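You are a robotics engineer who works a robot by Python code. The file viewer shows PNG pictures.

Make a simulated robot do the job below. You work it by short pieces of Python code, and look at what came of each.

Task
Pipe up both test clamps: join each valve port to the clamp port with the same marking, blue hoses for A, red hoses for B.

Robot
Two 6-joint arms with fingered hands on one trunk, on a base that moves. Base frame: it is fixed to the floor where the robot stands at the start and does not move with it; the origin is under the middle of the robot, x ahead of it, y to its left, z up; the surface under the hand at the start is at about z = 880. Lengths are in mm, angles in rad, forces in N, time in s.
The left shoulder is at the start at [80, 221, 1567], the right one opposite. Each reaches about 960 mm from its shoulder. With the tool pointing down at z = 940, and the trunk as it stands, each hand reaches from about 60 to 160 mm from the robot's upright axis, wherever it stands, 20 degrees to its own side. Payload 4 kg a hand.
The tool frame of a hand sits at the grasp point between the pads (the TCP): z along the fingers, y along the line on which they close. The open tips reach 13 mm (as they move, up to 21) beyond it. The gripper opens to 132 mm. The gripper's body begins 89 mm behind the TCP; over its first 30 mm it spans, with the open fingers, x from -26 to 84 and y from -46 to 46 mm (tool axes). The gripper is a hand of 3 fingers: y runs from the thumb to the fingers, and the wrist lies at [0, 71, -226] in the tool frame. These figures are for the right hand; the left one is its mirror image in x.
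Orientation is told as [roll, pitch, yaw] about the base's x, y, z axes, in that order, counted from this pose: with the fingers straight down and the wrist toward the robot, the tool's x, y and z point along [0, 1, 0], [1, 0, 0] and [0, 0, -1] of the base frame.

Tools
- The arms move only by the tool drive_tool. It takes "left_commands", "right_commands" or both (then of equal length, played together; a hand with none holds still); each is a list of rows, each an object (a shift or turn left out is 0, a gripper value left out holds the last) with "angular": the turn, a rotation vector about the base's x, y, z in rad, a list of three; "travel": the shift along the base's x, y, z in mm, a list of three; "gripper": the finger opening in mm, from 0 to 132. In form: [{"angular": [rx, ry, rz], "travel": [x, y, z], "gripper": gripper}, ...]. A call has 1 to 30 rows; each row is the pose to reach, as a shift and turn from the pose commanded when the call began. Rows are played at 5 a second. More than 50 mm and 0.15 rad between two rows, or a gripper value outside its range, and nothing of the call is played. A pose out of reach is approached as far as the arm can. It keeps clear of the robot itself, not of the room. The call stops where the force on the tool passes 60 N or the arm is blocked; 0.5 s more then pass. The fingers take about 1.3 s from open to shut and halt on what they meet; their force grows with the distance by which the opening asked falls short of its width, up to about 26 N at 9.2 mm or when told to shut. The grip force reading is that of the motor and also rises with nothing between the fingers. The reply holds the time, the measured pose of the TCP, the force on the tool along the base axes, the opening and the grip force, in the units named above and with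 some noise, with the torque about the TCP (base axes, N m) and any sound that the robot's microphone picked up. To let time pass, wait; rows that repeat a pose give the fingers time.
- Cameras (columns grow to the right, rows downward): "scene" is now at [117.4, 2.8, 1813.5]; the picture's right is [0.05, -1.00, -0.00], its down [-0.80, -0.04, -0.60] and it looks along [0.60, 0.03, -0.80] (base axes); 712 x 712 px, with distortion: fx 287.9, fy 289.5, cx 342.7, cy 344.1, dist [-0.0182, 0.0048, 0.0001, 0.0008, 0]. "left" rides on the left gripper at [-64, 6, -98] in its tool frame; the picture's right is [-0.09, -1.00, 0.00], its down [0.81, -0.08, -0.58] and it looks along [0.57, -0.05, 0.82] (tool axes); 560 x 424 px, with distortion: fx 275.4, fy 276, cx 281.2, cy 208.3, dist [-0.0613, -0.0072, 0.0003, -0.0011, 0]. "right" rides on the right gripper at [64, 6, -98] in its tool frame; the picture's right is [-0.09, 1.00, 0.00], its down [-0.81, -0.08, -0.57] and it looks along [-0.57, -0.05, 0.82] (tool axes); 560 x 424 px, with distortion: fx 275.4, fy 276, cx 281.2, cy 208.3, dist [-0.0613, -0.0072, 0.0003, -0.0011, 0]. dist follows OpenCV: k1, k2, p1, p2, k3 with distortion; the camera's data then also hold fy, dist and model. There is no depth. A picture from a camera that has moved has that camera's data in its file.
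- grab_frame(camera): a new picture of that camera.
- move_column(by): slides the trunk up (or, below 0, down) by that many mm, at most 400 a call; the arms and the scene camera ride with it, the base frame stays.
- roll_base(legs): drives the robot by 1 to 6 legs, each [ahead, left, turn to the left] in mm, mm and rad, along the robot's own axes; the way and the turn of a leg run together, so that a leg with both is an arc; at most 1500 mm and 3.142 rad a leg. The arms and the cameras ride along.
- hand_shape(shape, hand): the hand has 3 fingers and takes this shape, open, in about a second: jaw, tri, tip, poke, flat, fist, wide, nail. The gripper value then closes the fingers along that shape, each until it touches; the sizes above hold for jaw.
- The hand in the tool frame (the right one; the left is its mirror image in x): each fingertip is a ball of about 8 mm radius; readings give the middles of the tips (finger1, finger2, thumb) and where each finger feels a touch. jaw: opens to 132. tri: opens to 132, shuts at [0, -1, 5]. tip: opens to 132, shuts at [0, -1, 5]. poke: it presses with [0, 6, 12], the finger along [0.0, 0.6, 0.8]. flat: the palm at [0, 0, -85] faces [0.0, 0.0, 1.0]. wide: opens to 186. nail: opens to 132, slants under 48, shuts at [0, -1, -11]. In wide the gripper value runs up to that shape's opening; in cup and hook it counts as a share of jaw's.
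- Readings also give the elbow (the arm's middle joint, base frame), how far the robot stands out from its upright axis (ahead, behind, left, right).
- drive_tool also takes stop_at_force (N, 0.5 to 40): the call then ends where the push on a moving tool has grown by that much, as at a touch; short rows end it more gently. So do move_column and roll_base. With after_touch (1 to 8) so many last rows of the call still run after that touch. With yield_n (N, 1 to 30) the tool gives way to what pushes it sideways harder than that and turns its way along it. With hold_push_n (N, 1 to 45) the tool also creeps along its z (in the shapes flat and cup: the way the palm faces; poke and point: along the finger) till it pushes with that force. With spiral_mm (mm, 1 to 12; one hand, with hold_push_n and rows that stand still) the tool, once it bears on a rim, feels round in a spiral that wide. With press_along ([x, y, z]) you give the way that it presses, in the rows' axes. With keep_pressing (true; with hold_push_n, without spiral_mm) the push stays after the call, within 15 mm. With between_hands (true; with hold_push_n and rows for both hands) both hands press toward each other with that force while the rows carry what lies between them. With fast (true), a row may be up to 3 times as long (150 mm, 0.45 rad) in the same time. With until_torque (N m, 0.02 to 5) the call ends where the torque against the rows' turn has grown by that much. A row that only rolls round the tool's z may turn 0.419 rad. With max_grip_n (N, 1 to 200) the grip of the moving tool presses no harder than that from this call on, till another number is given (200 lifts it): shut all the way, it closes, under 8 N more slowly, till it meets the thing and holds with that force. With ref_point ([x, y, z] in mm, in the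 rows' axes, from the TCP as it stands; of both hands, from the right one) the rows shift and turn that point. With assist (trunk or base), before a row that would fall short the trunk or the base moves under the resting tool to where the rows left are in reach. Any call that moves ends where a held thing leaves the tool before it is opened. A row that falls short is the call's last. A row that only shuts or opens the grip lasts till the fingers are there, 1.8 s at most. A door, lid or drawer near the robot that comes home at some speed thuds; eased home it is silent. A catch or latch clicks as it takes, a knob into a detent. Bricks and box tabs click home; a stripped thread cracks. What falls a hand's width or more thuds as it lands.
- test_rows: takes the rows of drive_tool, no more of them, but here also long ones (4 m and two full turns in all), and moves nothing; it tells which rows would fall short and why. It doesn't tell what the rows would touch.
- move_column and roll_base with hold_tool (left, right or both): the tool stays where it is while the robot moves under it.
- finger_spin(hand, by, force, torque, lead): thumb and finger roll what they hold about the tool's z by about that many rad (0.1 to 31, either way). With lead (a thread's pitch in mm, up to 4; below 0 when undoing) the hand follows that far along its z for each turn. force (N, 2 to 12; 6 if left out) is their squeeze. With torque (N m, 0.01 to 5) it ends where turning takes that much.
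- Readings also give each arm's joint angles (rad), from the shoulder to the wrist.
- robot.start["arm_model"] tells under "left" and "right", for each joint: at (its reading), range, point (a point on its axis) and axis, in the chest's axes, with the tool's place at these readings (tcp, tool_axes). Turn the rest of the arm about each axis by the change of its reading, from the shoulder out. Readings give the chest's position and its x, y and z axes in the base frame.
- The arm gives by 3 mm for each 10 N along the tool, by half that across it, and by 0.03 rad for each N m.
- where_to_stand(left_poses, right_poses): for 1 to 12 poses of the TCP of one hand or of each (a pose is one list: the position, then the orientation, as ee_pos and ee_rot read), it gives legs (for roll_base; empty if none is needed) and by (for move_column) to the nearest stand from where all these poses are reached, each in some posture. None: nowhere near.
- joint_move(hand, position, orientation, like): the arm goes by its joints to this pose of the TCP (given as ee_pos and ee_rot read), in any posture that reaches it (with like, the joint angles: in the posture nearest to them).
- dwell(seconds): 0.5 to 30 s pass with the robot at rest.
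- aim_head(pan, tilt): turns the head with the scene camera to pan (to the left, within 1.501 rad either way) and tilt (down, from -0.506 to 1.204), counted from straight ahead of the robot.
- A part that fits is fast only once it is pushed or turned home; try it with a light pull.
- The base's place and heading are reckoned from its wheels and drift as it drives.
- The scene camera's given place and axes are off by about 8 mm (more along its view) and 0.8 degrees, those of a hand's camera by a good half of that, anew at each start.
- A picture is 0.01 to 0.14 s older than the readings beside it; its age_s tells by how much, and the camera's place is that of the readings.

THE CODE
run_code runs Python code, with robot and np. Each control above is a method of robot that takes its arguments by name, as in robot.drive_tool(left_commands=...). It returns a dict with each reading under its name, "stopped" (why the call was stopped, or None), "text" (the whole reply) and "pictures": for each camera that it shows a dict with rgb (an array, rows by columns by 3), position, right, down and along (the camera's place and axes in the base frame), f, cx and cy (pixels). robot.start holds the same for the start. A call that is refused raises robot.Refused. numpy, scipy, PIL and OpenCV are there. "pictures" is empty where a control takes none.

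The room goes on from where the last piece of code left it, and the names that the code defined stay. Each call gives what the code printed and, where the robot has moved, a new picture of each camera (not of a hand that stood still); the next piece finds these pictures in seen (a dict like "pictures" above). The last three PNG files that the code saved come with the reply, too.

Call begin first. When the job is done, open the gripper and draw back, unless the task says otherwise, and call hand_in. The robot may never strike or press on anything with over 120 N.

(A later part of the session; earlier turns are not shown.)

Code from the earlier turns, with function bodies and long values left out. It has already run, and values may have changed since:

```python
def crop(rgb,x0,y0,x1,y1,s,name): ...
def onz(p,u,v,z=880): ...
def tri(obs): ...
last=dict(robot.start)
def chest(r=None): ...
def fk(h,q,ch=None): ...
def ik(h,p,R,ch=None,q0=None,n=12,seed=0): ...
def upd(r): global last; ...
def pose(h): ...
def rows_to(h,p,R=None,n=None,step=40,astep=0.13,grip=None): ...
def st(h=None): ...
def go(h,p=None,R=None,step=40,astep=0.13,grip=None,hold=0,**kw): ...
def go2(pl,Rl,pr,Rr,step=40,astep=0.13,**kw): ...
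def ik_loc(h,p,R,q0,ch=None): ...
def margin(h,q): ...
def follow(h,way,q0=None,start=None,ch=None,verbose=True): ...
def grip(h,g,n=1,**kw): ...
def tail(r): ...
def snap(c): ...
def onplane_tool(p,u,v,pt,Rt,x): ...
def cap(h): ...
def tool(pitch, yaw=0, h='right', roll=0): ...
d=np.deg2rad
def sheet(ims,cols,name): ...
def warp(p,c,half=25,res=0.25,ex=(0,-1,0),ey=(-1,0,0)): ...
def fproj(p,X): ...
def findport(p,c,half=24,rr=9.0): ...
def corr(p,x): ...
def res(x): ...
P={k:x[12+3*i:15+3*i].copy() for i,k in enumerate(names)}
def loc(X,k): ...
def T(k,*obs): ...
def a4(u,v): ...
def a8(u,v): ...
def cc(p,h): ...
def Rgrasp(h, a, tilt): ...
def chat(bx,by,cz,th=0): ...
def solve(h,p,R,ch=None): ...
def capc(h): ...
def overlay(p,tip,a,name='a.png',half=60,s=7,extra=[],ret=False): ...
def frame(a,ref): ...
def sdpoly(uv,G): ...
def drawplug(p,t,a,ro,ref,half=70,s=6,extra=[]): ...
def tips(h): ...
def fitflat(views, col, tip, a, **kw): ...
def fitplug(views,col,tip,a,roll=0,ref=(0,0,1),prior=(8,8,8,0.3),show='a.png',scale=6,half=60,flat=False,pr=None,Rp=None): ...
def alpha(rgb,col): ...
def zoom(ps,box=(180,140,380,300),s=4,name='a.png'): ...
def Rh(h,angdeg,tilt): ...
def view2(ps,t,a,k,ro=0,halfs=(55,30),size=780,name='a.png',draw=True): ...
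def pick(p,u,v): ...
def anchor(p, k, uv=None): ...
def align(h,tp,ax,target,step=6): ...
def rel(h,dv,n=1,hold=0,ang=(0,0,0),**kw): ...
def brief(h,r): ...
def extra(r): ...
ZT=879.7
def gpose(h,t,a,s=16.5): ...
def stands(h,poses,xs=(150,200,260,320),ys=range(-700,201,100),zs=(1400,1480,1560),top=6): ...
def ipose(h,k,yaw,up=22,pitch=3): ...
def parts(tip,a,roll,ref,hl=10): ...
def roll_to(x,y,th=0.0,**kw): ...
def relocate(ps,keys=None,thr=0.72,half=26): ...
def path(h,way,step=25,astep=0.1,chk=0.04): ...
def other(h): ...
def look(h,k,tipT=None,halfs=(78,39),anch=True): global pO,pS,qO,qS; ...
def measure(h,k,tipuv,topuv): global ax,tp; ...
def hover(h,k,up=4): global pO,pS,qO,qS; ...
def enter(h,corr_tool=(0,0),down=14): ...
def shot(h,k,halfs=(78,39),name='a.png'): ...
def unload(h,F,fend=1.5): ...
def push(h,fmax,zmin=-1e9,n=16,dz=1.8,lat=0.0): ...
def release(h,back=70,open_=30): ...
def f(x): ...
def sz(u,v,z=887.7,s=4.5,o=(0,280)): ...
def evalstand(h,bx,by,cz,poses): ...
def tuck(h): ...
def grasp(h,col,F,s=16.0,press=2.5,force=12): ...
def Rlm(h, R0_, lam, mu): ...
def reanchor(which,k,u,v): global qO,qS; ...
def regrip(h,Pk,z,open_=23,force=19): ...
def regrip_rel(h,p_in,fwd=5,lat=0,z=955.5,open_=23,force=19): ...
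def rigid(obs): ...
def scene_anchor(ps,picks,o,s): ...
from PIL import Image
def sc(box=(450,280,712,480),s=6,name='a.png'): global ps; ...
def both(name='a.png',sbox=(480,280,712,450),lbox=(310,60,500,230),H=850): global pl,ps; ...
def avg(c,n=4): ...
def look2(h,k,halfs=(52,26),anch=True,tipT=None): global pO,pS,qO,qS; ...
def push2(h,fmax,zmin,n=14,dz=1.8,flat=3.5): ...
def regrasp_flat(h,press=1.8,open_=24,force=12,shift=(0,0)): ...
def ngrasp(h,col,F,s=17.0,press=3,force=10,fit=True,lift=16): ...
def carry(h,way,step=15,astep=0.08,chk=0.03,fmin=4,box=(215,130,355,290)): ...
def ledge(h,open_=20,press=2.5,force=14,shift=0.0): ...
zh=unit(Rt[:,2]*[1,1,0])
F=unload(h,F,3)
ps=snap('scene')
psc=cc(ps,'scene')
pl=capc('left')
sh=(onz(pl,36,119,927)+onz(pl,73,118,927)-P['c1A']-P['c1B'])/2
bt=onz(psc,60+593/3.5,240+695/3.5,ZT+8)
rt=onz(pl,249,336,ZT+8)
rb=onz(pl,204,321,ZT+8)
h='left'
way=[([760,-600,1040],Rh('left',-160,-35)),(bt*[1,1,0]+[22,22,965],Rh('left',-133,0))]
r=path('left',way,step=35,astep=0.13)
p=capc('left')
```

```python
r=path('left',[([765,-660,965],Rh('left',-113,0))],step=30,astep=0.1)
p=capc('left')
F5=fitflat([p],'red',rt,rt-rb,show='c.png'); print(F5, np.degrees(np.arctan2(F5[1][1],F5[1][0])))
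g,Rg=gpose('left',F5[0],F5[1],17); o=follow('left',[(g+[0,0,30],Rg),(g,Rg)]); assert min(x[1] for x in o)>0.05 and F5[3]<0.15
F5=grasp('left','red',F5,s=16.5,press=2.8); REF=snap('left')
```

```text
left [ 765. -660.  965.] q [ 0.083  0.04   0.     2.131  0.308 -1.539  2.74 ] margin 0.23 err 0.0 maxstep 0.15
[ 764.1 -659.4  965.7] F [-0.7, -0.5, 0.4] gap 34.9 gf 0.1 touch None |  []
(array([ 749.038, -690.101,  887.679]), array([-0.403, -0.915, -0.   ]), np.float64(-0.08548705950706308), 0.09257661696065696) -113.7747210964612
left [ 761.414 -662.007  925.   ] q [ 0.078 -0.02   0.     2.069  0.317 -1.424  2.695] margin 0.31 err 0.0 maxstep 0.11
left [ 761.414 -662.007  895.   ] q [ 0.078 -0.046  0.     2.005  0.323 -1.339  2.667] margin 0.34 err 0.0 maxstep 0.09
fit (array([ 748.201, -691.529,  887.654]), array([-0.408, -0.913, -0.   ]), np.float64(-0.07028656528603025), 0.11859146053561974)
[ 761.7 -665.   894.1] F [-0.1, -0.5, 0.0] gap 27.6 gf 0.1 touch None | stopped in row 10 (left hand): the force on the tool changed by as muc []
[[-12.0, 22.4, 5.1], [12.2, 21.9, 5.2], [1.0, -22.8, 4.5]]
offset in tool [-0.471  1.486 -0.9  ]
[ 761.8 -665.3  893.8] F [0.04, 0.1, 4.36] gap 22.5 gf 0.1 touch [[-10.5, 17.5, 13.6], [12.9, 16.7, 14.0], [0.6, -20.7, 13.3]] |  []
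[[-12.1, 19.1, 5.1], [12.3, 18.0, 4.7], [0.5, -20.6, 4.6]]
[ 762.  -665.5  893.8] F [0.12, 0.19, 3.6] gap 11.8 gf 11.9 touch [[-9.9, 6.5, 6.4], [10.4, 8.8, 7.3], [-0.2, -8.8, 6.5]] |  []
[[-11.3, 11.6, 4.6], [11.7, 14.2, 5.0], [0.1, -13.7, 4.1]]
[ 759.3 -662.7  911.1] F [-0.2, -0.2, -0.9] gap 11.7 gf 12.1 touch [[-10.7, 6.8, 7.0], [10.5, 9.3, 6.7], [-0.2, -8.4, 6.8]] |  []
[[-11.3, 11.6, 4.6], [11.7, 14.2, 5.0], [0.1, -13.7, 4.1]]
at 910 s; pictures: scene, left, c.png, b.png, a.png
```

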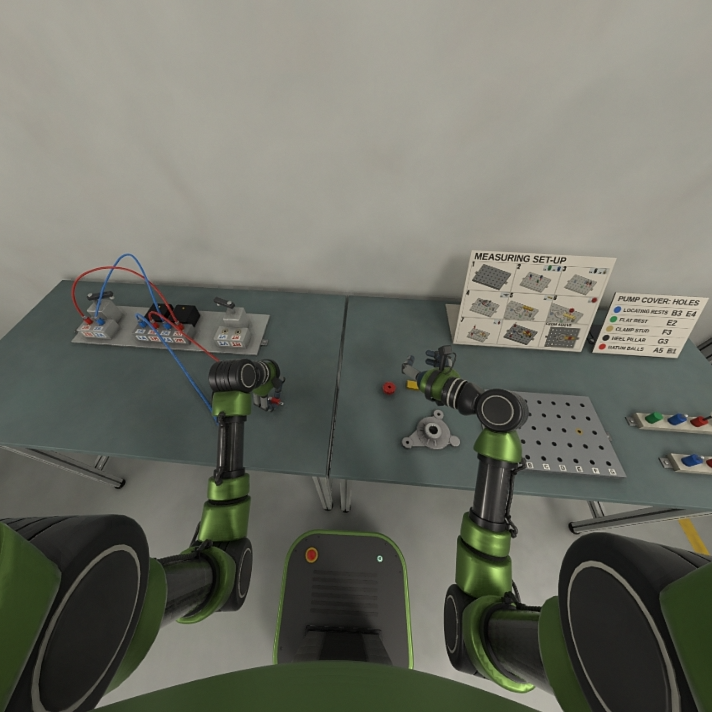

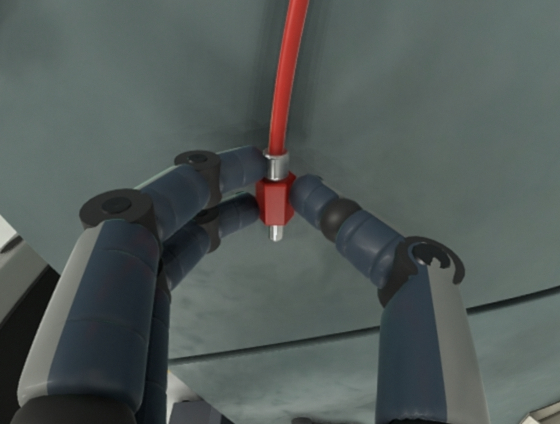

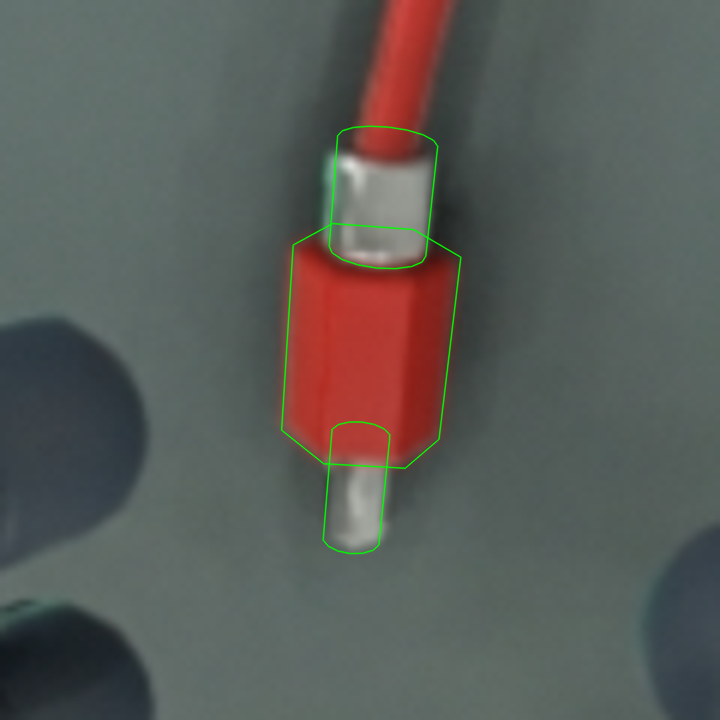

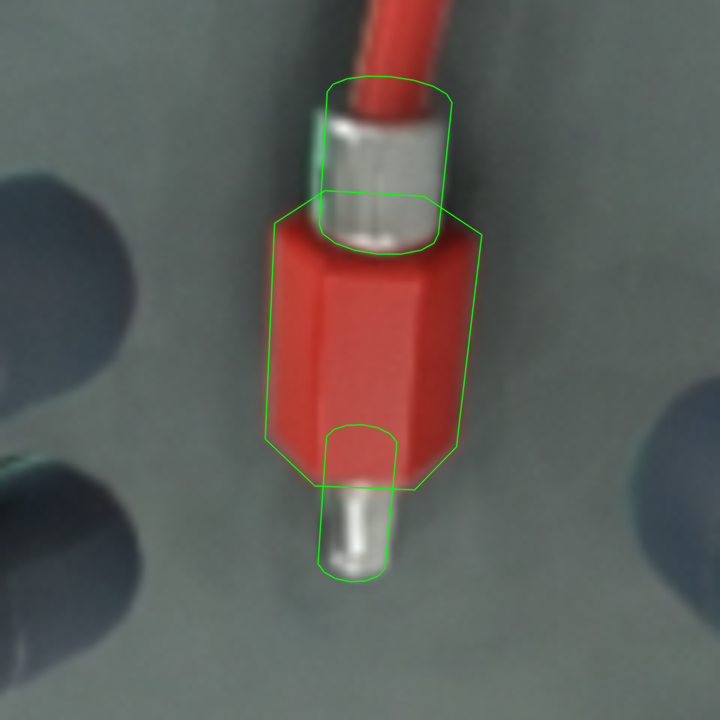

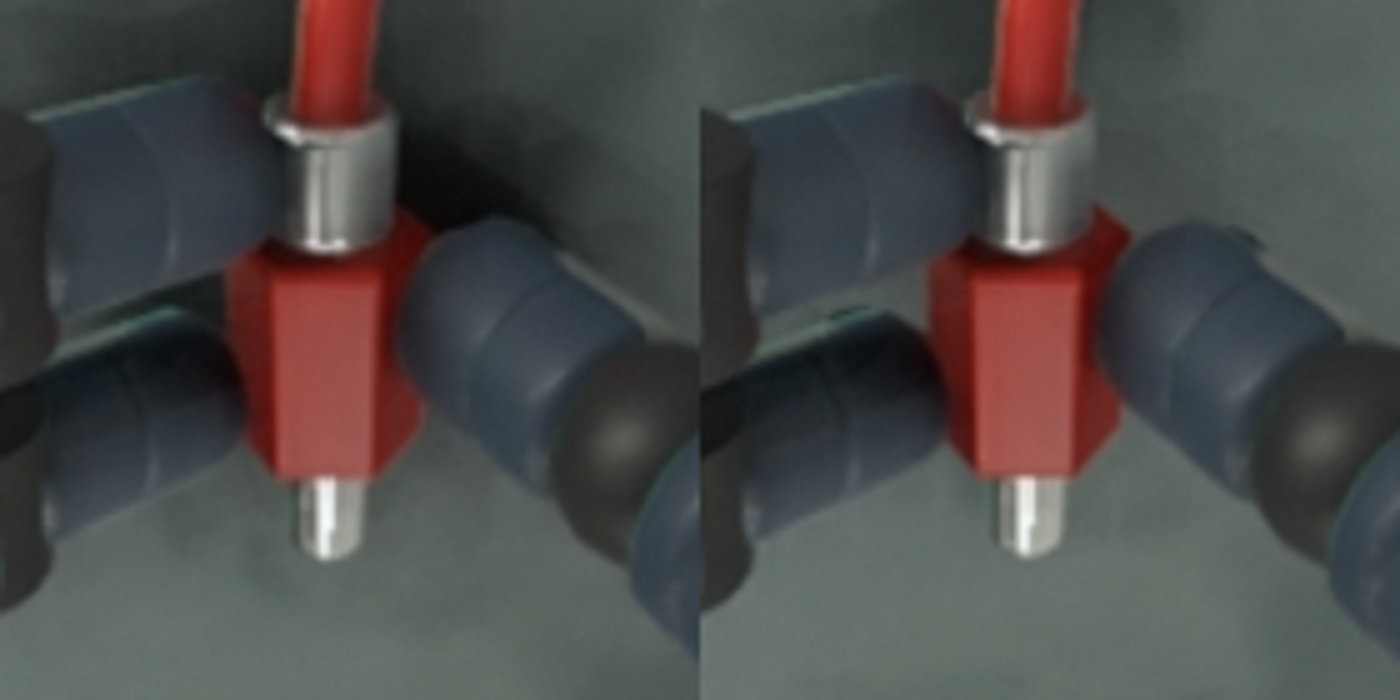

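```python
print({k:v for k,v in last.items() if k not in ('pictures','text')})
print(pose('left'))
ps=snap('scene'); pl=snap('left')
Image.fromarray(ps['rgb']).resize((1424,1424),Image.BICUBIC).save('a.png')
Image.fromarray(pl['rgb']).resize((1400,1060),Image.BICUBIC).save('b.png')
```

```text
{'stopped': None, 'clock': 909.8, 'left_ee_pos': [759.3, -662.7, 911.1], 'left_ee_rot': [0.002, -0.003, 2.716], 'left_contact_force': [-0.2, -0.2, -0.9], 'left_wrist_torque': [0.01, -0.01, -0.01], 'left_finger_gap': 11.7, 'left_grip_force': 12.1, 'left_shape': 'jaw', 'left_fingertips': [[-11.3, 11.6, 4.6], [11.7, 14.2, 5.0], [0.1, -13.7, 4.1]], 'left_joint angles': [0.08, -0.045, 0.0, 2.059, 0.325, -1.391, 2.674], 'left_elbow': [370.8, -664.1, 1026.8], 'right_ee_pos': [807.6, -1052.1, 1069.7], 'right_ee_rot': [1.05, 0.0, -1.422], 'right_contact_force': [0.1, 0.0, 0.0], 'right_wrist_torque': [0.0, -0.05, 0.01], 'right_finger_gap': 26.6, 'right_grip_force': 0.0, 'right_shape': 'jaw', 'right_fingertips': [[12.2, 21.8, 4.2], [-12.1, 22.0, 4.3], [0.6, -23.5, 4.9]], 'right_joint angles': [0.169, -0.19, 0.0, 2.339, 0.972, -1.412, 1.079], 'right_elbow': [318.5, -1099.0, 1025.6], 'trunk travel left (down, up)': [-654.0, 186.0], 'robot x, y, heading': [270.0, -889.1, 0.012], 'stands out': [563.0, 290.0, 307.0, 330.0], 'chest position': [273.4, -886.4, 1401.0], 'chest axes': [[1.0, 0.0085, -0.0015], [-0.0085, 1.0, 0.0], [0.0015, 0.0001, 1.0]], 'head pan, tilt': [0.052, 0.92], 'arm_model': {'left': {'at': [-0.16965, 0.78679, 0.0, 0.5524, 0.1206, -2.02563, 0.18378], 'range': [[-1.8675, 1.8675], [-1.15192, 2.16421], [0.0, 0.0], [0.03491, 2.56563], [-2.86234, 2.86234], [-2.00713, 2.00713], [-3.00197, 3.00197]], 'point': [[73.7, 221.8, 103.9], [74.1, 221.8, 0.3], [152.9, 208.3, -78.8], [363.1, 172.3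, -236.5], [459.8, 155.7, -298.2], [683.1, 117.5, -350.7], [638.4, 117.5, -404.5]], 'axis': [[-0.0038, 0.0006, 1.0], [-0.1688, -0.9856, 0.0], [0.0, 0.0, 0.0], [-0.1688, -0.9856, 0.0], [-0.9602, 0.1644, 0.2258], [-0.1408, -0.9831, 0.1172], [0.6386, 0.0003, 0.7696]], 'slides': [False, False, False, False, False, False, False], 'tcp': [613.6, 117.4, -576.7], 'tool_axes': [[0.0001, 1.0, -0.0005], [1.0, -0.0001, 0.0055], [0.0055, -0.0005, -1.0]]}, 'right': {'at': [0.17942, 0.78627, 0.0, 0.55501, -0.12758, -2.02563, -0.19478], 'range': [[-1.8675, 1.8675], [-1.15192, 2.16421], [0.0, 0.0], [0.03491, 2.56563], [-2.86234, 2.86234], [-2.00713, 2.00713], [-3.00197, 3.00197]], 'point': [[73.7, -219.8, 104.2], [74.1, -219.9, 0.6], [152.7, -234.1, -78.6], [362.5, -272.2, -236.4], [459.1, -289.7, -297.9], [682.1, -330.2, -350.0], [637.4, -330.2, -403.9]], 'axis': [[0.0038, -0.0006, -1.0], [-0.1785, -0.9839, -0.0001], [0.0, 0.0, 0.0], [-0.1785, -0.9839, -0.0001], [0.959, -0.174, -0.2239], [-0.149, -0.981, 0.124], [-0.638, -0.0004, -0.77]], 'slides': [False, False, False, False, False, False, False], 'tcp': [612.8, -330.3, -576.0], 'tool_axes': [[0.0, 1.0, -0.0006], [1.0, 0.0, 0.0062], [0.0062, -0.0006, -1.0]]}}, "left joints allow a turn about the tool's z of": [1.047, -0.175], "right joints allow a turn about the tool's z of": [1.396, -4.363], 'left_mean force': [0.12, 0.19, 3.6], 'right_mean force': [-0.17, -0.07, 0.05], 'left_touch': [[-10.7, 6.8, 7.0], [10.5, 9.3, 6.7], [-0.2, -8.4, 6.8]], 'stopped in row 7 (left hand)': 'the held thing left the tool; the commanded pose is now the measured one', 'stopped in row 3 (left hand)': 'the held thing left the tool; the commanded pose is now the measured one', 'stopped in row 10 (left hand)': "the force on the tool changed by as much as was asked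; the commanded pose now lies on the row's line, as far along as the tool got", 'stopped in row 12 (left hand)': "the force on the tool changed by as much as was asked; the commanded pose now lies on the row's line, as far along as the tool got", 'stopped in row 13 (left hand)': "the force on the tool changed by as much as was asked; the commanded pose now lies on the row's line, as far along as the tool got", 'heard': 'snap', 'stopped in row 10 (right hand)': "the force on the tool changed by as much as was asked; the commanded pose now lies on the row's line, as far along as the tool got", 'right_touch': [[11.6, 2.4, 2.3], [-12.1, 5.5, 3.9], [0.6, -11.4, 3.2]], 'stopped in row 5 (right hand)': 'the held thing left the tool; the commanded pose is now the measured one', 'stopped in row 11 (right hand)': "the force on the tool changed by as much as was asked; the commanded pose now lies on the row's line, as far along as the tool got", 'stopped in row 8 (right hand)': "the force on the tool changed by as much as was asked; the commanded pose now lies on the row's line, as far along as the tool got", 'stopped in row 4 (right hand)': "the force on the tool changed by as much as was asked; the commanded pose now lies on the row's line, as far along as the tool got", 'stopped in row 13 (right hand)': "the force on the tool changed by as much as was asked; the commanded pose now lies on the row's line, as far along as the tool got", 'stopped in row 9 (right hand)': "the force on the tool changed by as much as was asked; the commanded pose now lies on the row's line, as far along as the tool got"}
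(array([ 759.3, -662.7,  911.1]), array([[-0.413, -0.911, -0.004],
       [-0.911,  0.413, -0.001],
       [ 0.002,  0.003, -1.   ]]))
at 910 s; pictures: a.png, b.png
```

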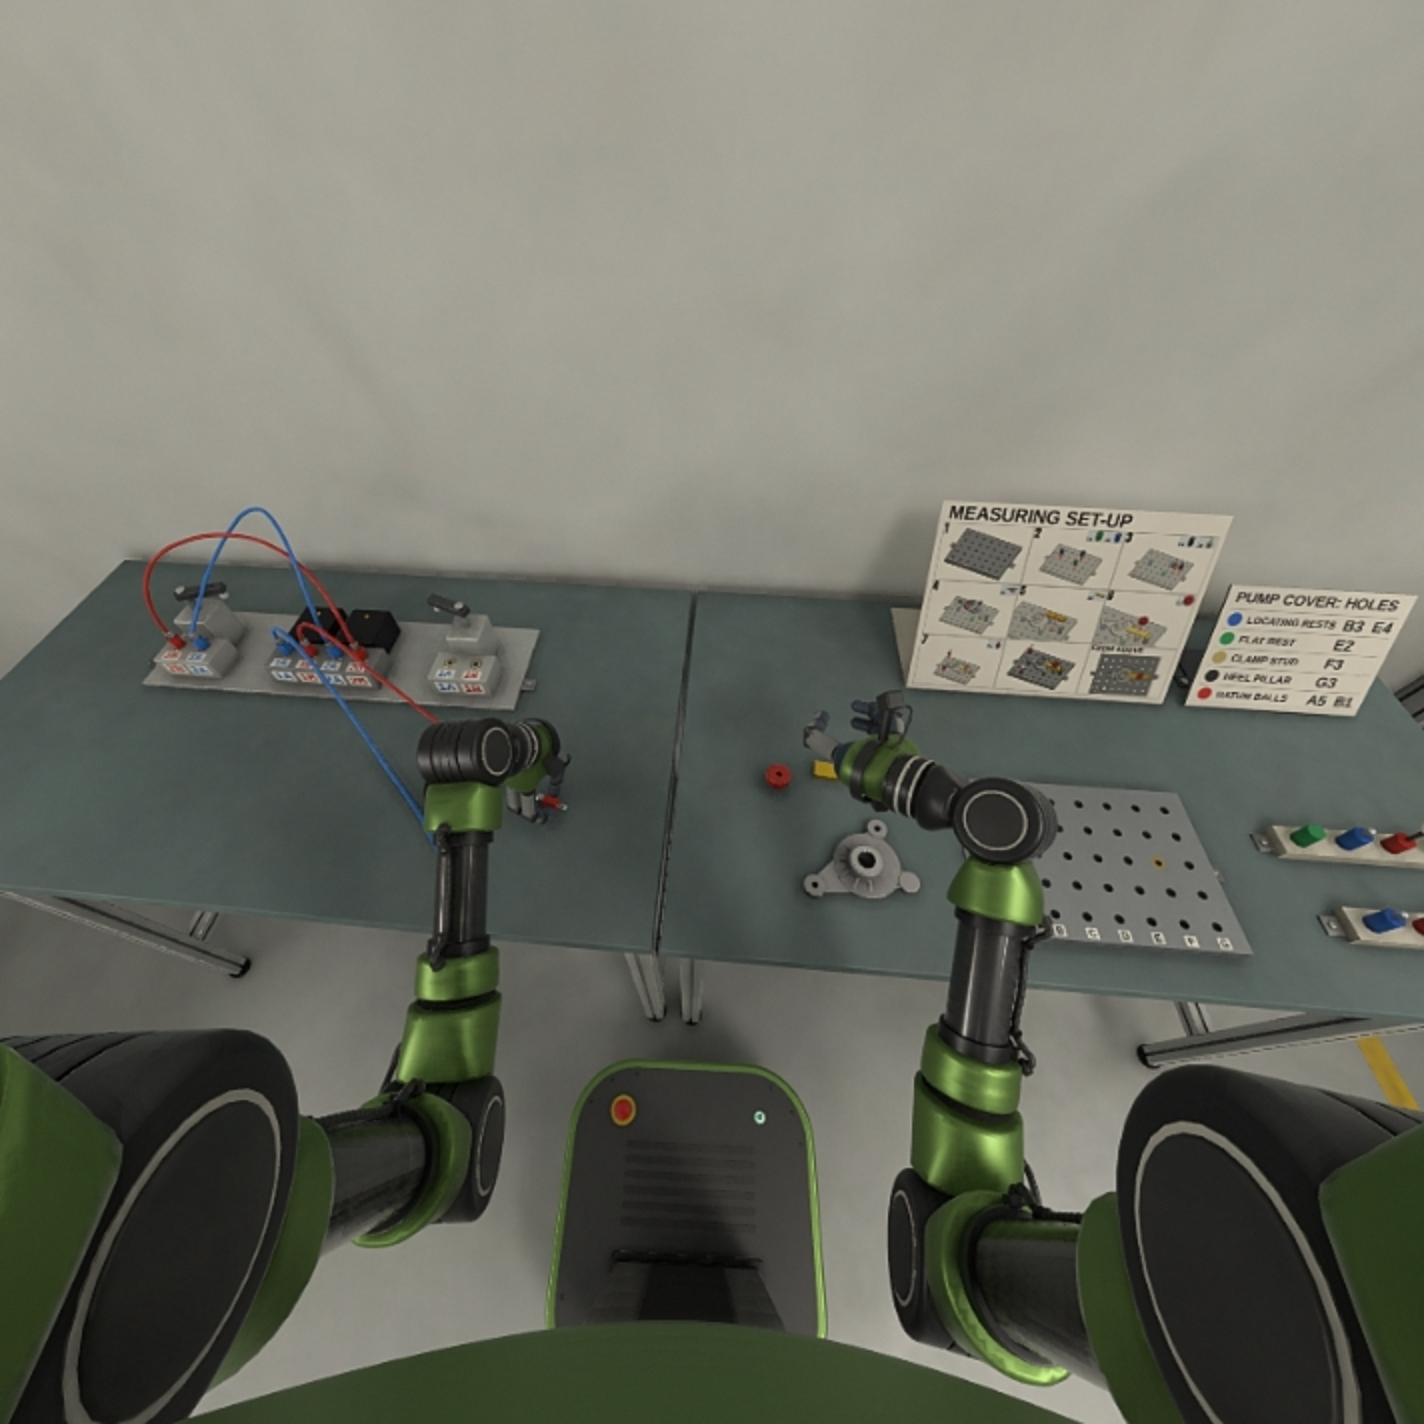

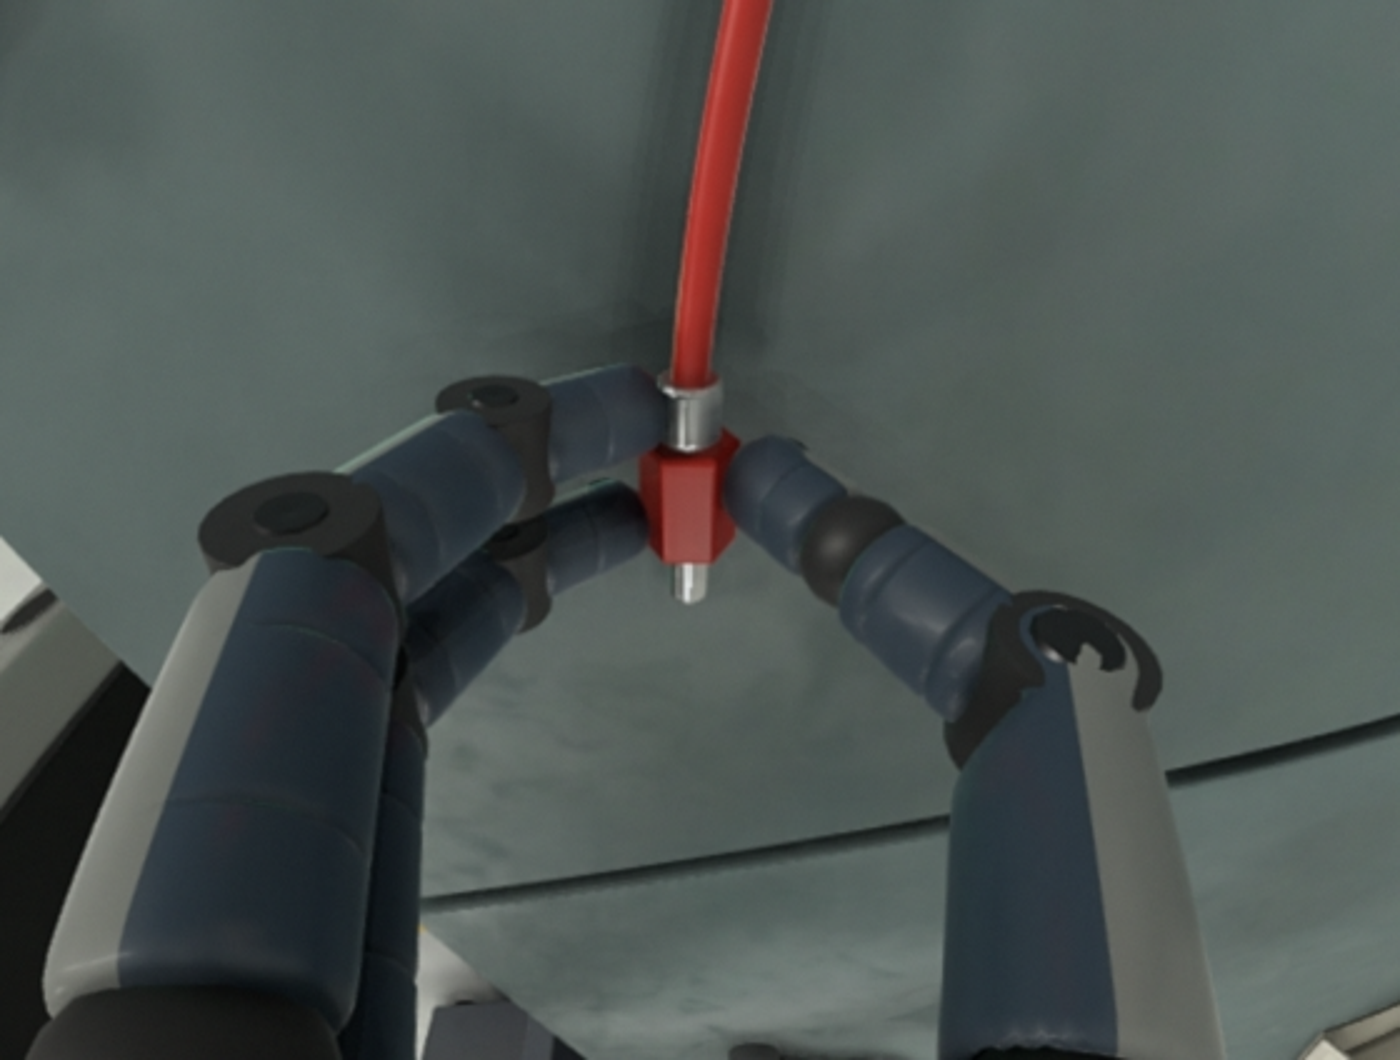

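```python
h='left'
way=[([780,-625,906],Rh(h,-120,0)),([800,-590,906],Rh(h,-126,0))]
r=carry(h,way,step=10,astep=0.05)
both(H=700,sbox=(60,230,330,440),lbox=(150,0,420,260))
```

```text
left [ 780. -625.  906.] q [ 0.189  0.037  0.     1.949  0.441 -1.439  2.486] margin 0.52 err 0.0 maxstep 0.19
left [ 800. -590.  906.] q [ 0.275  0.121  0.     1.847  0.533 -1.506  2.323] margin 0.50 err 0.0 maxstep 0.16
[ 780.3 -626.2  906.5] F [-0.4, 0.0, 0.3] gap 11.7 gf 11.5 touch [[-11.1, 6.1, 6.9], [10.9, 9.3, 6.0], [-0.5, -9.5, 6.6]] |  []
[ 800.6 -589.8  905.8] F [-0.2, 0.5, 0.1] gap 11.7 gf 11.6 touch [[-10.8, 6.8, 7.4], [10.7, 8.9, 7.1], [-0.1, -9.2, 7.5]] |  []
at 913 s; pictures: scene, left, c.png, a.png
```

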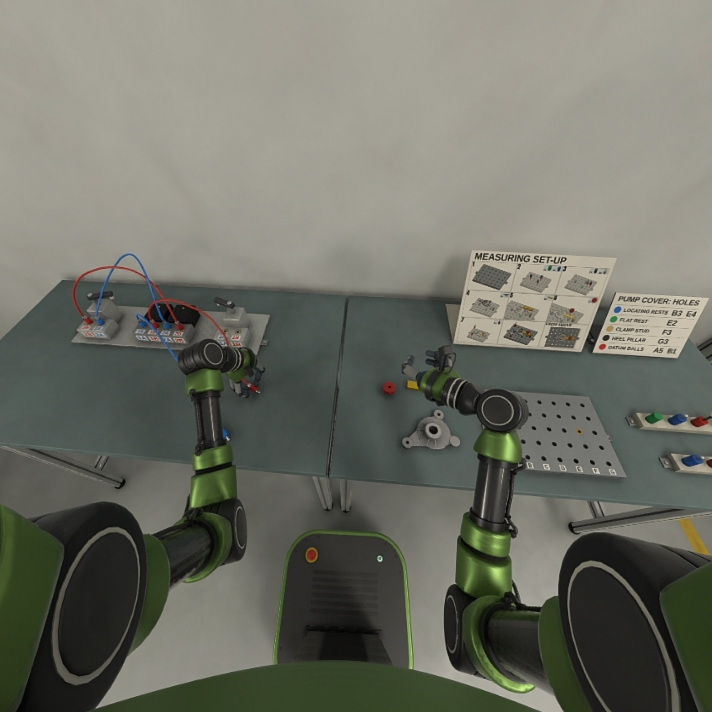

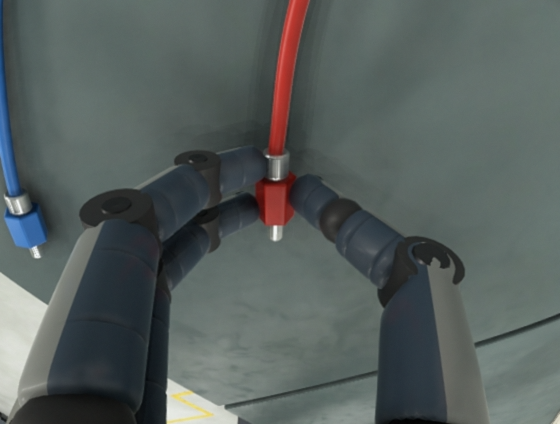

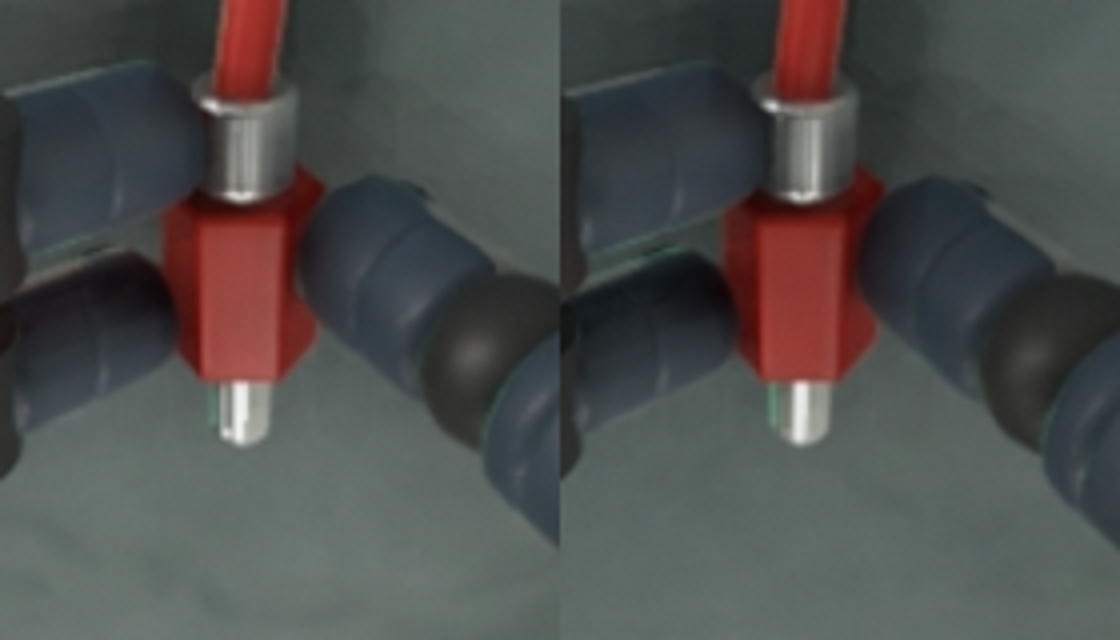

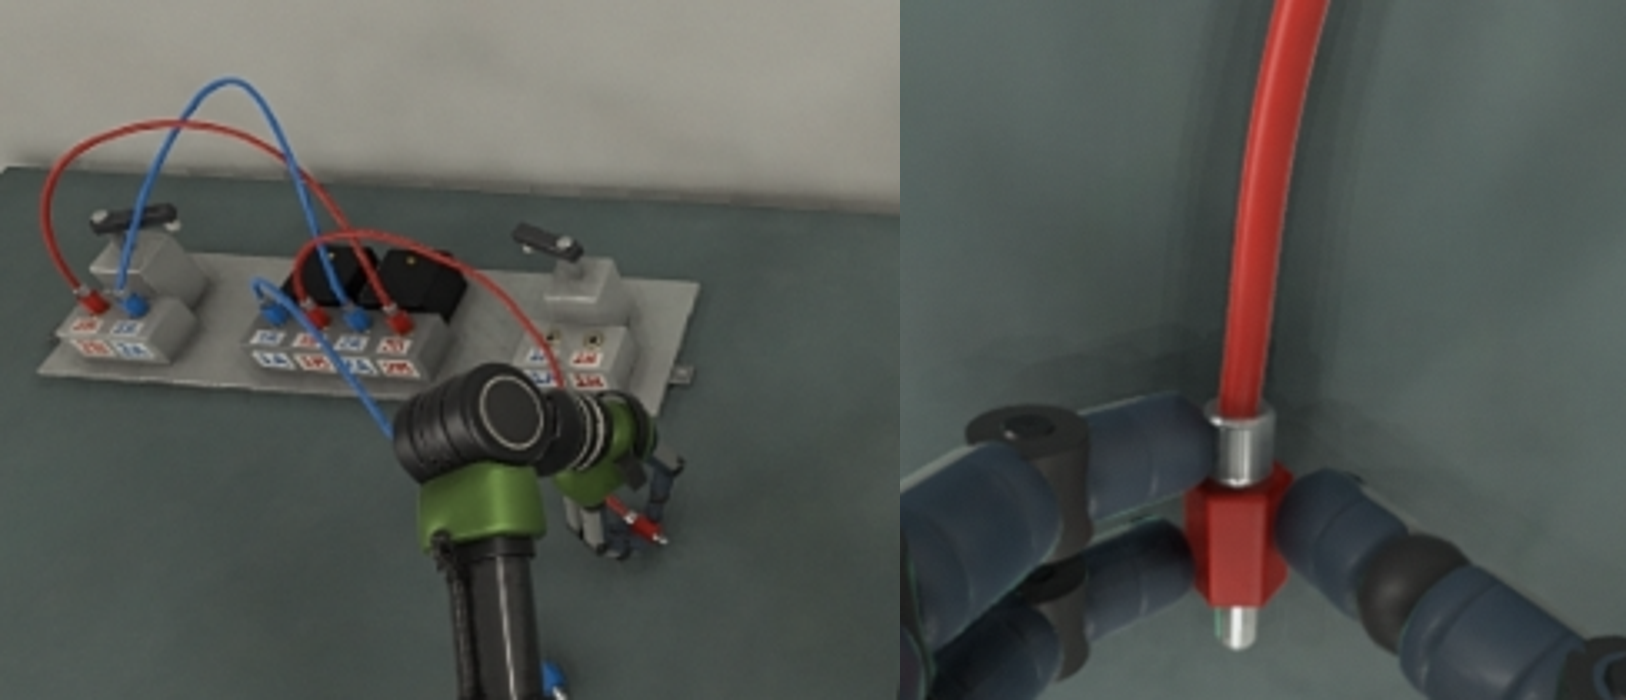

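```python
way=[([820,-560,908],Rh(h,-134,-8)),([840,-535,918],Rh(h,-142,-24))]
r=carry(h,way,step=10,astep=0.05)
both(H=700,sbox=(60,230,330,440),lbox=(150,0,420,260))
```

```text
left [ 820. -560.  908.] q [ 0.306  0.143  0.     1.82   0.545 -1.496  2.099] margin 0.51 err 0.0 maxstep 0.11
left [ 840. -535.  918.] q [ 0.319  0.079  0.     1.876  0.54  -1.365  1.804] margin 0.55 err 0.0 maxstep 0.10
[ 818.5 -561.7  907.9] F [0.7, -0.4, -0.2] gap 11.8 gf 11.6 touch [[-11.1, 6.5, 6.9], [10.8, 8.1, 7.6], [0.4, -8.5, 6.8]] |  []
[ 841.6 -533.2  917.1] F [-0.2, 0.0, -0.6] gap 11.8 gf 11.9 touch [[-10.6, 7.5, 7.9], [10.9, 7.8, 6.8], [0.4, -9.2, 7.9]] |  []
at 916 s; pictures: scene, left, c.png, a.png
```

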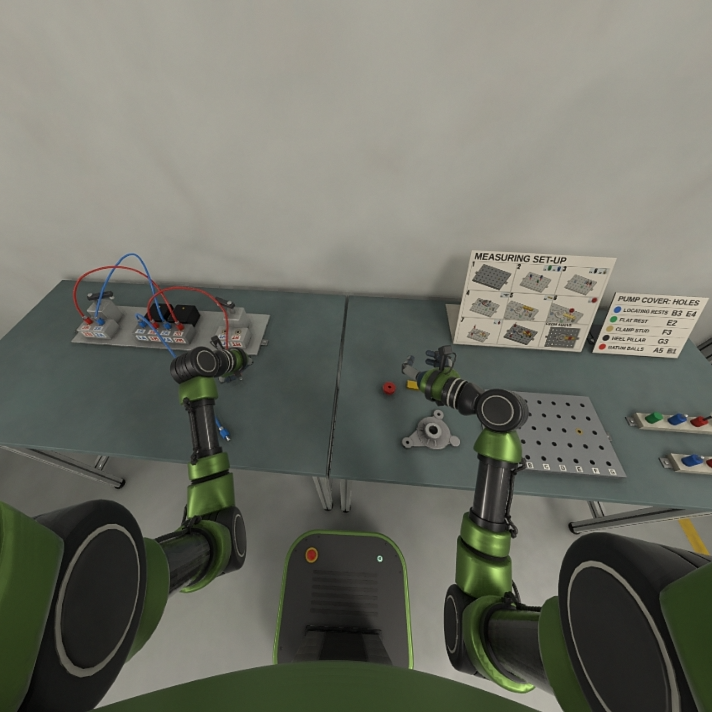

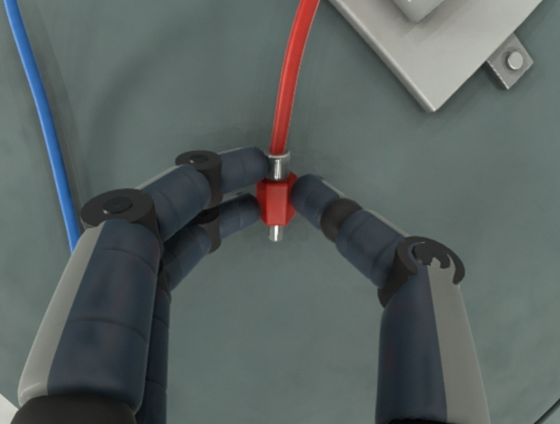

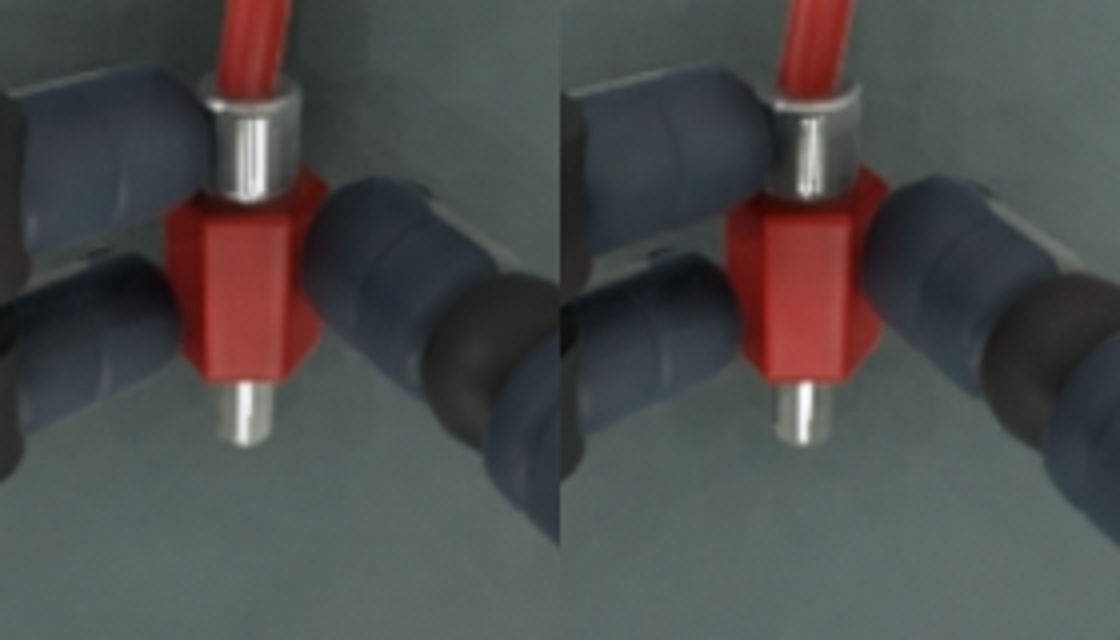

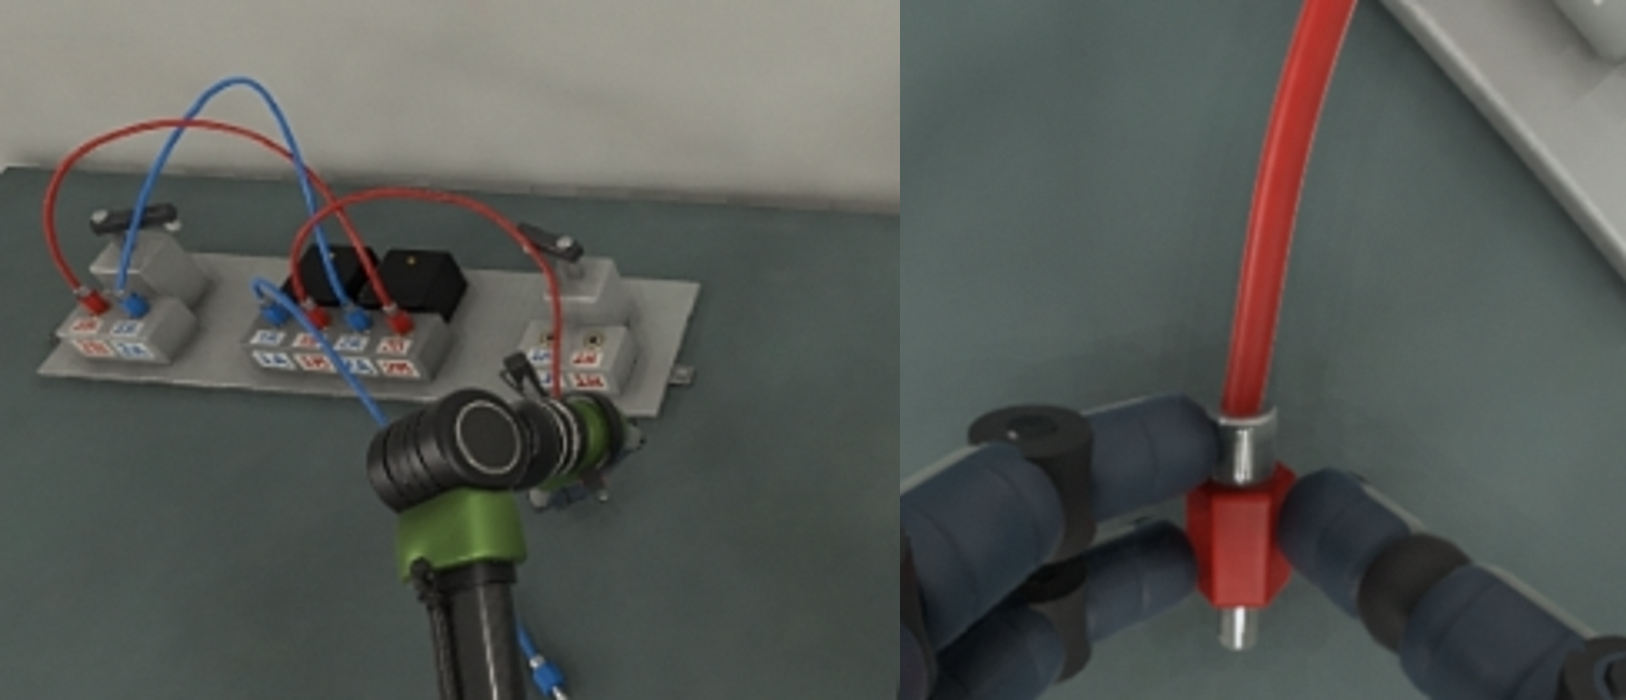

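```python
way=[([860,-520,945],Rh(h,-150,-44)),([895,-510,980],Rh(h,-158,-66))]
r=carry(h,way,step=10,astep=0.06)
both(H=700,sbox=(60,230,330,440),lbox=(150,0,420,260))
```

```text
left [ 860. -520.  945.] q [ 0.346 -0.019  0.     1.938  0.636 -1.154  1.423] margin 0.63 err 0.0 maxstep 0.14
left [ 895. -510.  980.] q [ 0.398 -0.05   0.     1.866  0.95  -0.942  0.869] margin 0.64 err 0.0 maxstep 0.21
[ 857.7 -519.1  945.9] F [-0.6, 0.3, -0.1] gap 11.8 gf 12.1 touch [[-10.1, 7.2, 6.6], [10.1, 8.2, 6.4], [-0.4, -9.5, 6.5]] |  []
[ 896.3 -509.2  980.3] F [-0.1, -0.6, -0.6] gap 11.8 gf 12.3 touch [[-10.9, 6.6, 6.8], [11.3, 8.1, 7.2], [0.2, -8.8, 6.8]] |  []
at 920 s; pictures: scene, left, c.png, a.png
```

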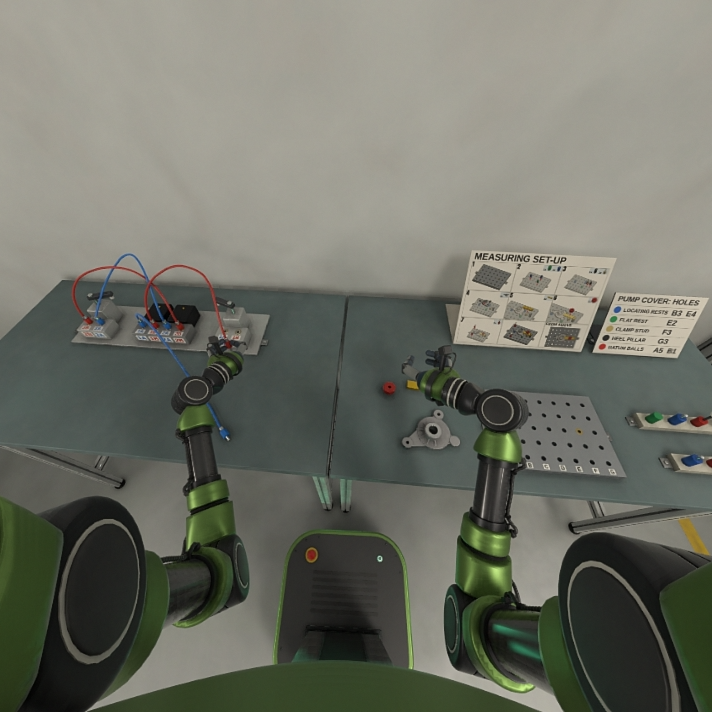

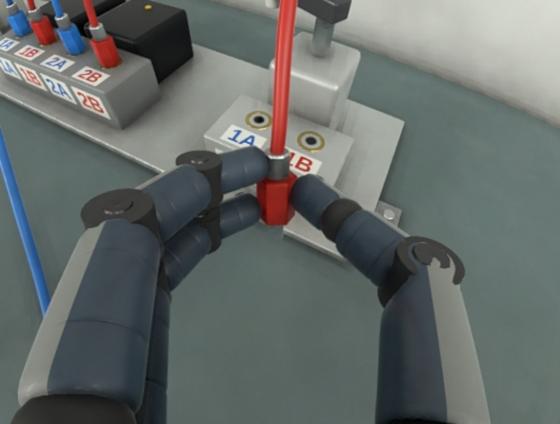

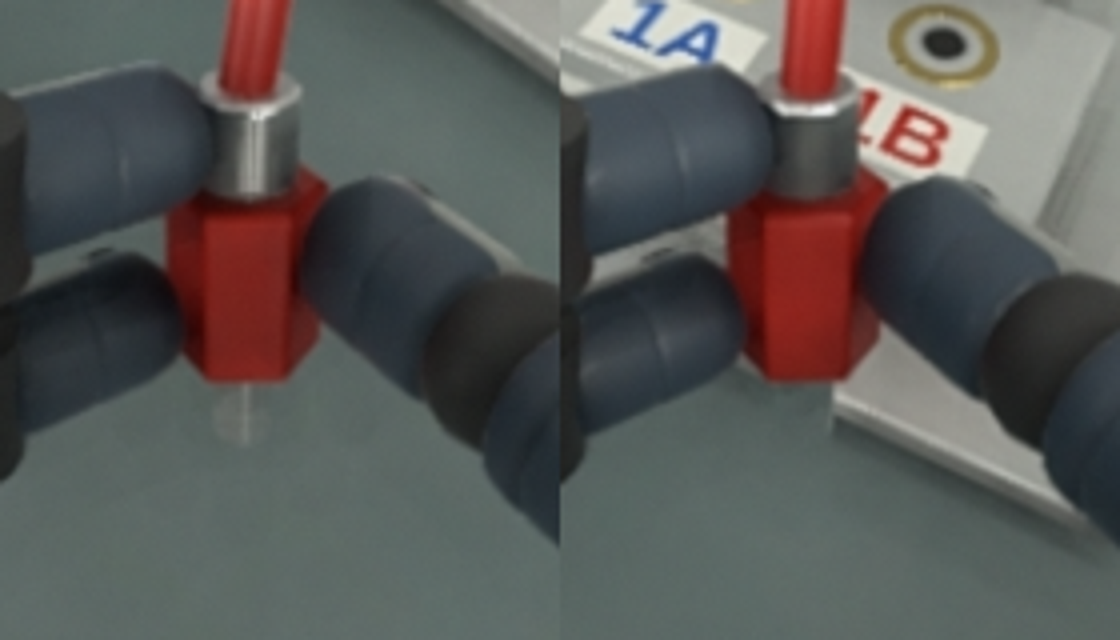

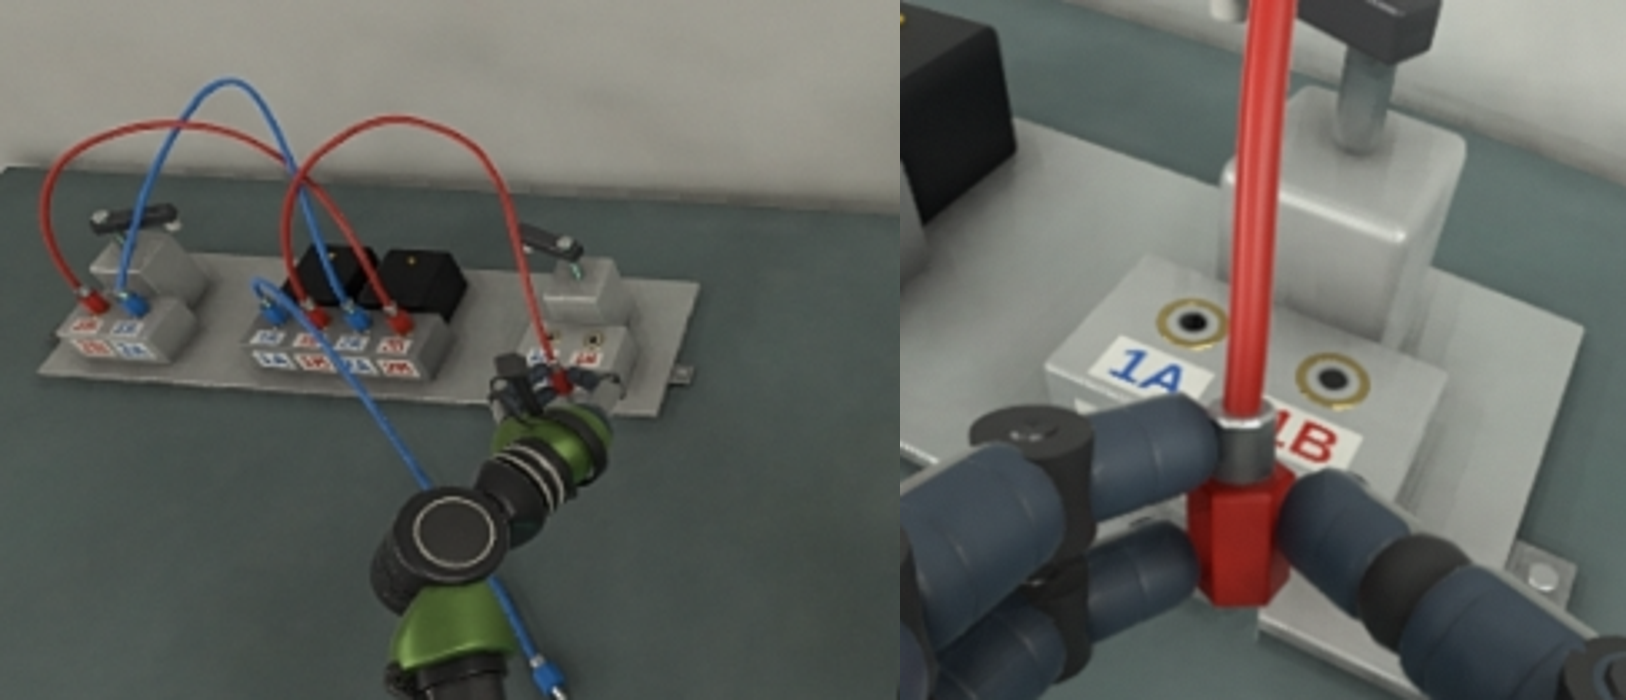

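```python
k='c1B'
ph,Rhov=ipose(h,k,10,up=22,pitch=3); print(ph)
o=follow(h,[([930,-506,995],Rh(h,-166,-82)),(ph,Rhov),(ph-[0,0,36],Rhov)])
Ro=tool(d(-4),d(68),'right'); po=P[k]-200*np.array([np.cos(d(68)),np.sin(d(68)),0]); po[2]=1005; print(po)
wayo=[([860,-900,1070],tool(d(15),d(35),'right')),(po+[0,0,30],Ro),(po,Ro)]
o=follow('right',wayo)
print('wrist',po+Ro@[0,71,-226])
```

```text
[ 981.04  -500.409  981.285]
left [ 930. -506.  995.] q [ 0.45   0.021  0.     1.656  1.355 -0.941  0.304] margin 0.76 err 0.0 maxstep 0.19
left [ 981.04  -500.409  981.285] q [ 0.443  0.179  0.     1.366  1.537 -0.976  0.032] margin 1.03 err 0.0 maxstep 0.15
left [ 981.04  -500.409  945.285] q [ 0.443  0.199  0.     1.233  1.613 -0.976 -0.104] margin 1.03 err 0.0 maxstep 0.14
[ 915.287 -684.229 1005.   ]
right [ 860. -900. 1070.] q [-0.053  0.015  0.     1.962  1.262 -1.377  0.64 ] margin 0.31 err 0.0 maxstep 0.12
right [ 915.287 -684.229 1035.   ] q [-0.32   0.617  0.     0.772  1.627 -1.567 -0.226] margin 0.44 err 0.0 maxstep 0.39
right [ 915.287 -684.229 1005.   ] q [-0.32   0.681  0.     0.562  1.627 -1.576 -0.371] margin 0.43 err 0.0 maxstep 0.21
wrist [ 896.662 -919.859  989.235]
at 920 s; pictures: none, as the robot has not moved
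```

```python
r=carry(h,[([930,-506,995],Rh(h,-166,-82)),(ph,Rhov)],step=10,astep=0.06)
r=upd(robot.drive_tool(right_commands=[{'gripper':110}]*3))
r=path('right',wayo,step=30,astep=0.11)
look2(h,k)
```

```text
left [ 930. -506.  995.] q [ 0.45   0.021  0.     1.656  1.355 -0.941  0.304] margin 0.76 err 0.0 maxstep 0.19
left [ 981.04  -500.409  981.285] q [ 0.443  0.179  0.     1.366  1.537 -0.976  0.032] margin 1.03 err 0.0 maxstep 0.15
[ 931.2 -506.9  993.9] F [1.3, -0.4, -0.1] gap 11.7 gf 11.8 touch [[-11.5, 6.3, 6.9], [11.2, 7.8, 7.5], [0.6, -9.0, 6.5]] |  []
[ 981.1 -500.8  981.9] F [-0.2, 0.0, 0.2] gap 11.5 gf 11.7 touch [[-11.2, 6.1, 6.0], [11.1, 8.0, 7.9], [-0.2, -8.8, 7.1]] |  []
right [ 860. -900. 1070.] q [-0.052  0.014  0.     1.963  1.262 -1.378  0.64 ] margin 0.31 err 0.0 maxstep 0.12
right [ 915.287 -684.229 1035.   ] q [-0.32   0.615  0.     0.775  1.627 -1.568 -0.225] margin 0.44 err 0.0 maxstep 0.39
right [ 915.287 -684.229 1005.   ] q [-0.32   0.678  0.     0.568  1.627 -1.576 -0.368] margin 0.43 err 0.0 maxstep 0.21
[ 913.9 -684.2 1004.7] F [0.3, 0.0, 0.5] gap 111.4 gf 0.2 touch None |  []
port 0.95 [-0.75 -2.75  0.  ]
port 0.63 [-2.5 -1.   0. ]
at 931 s; pictures: scene, right, left, c.png, b.png, a.png
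```

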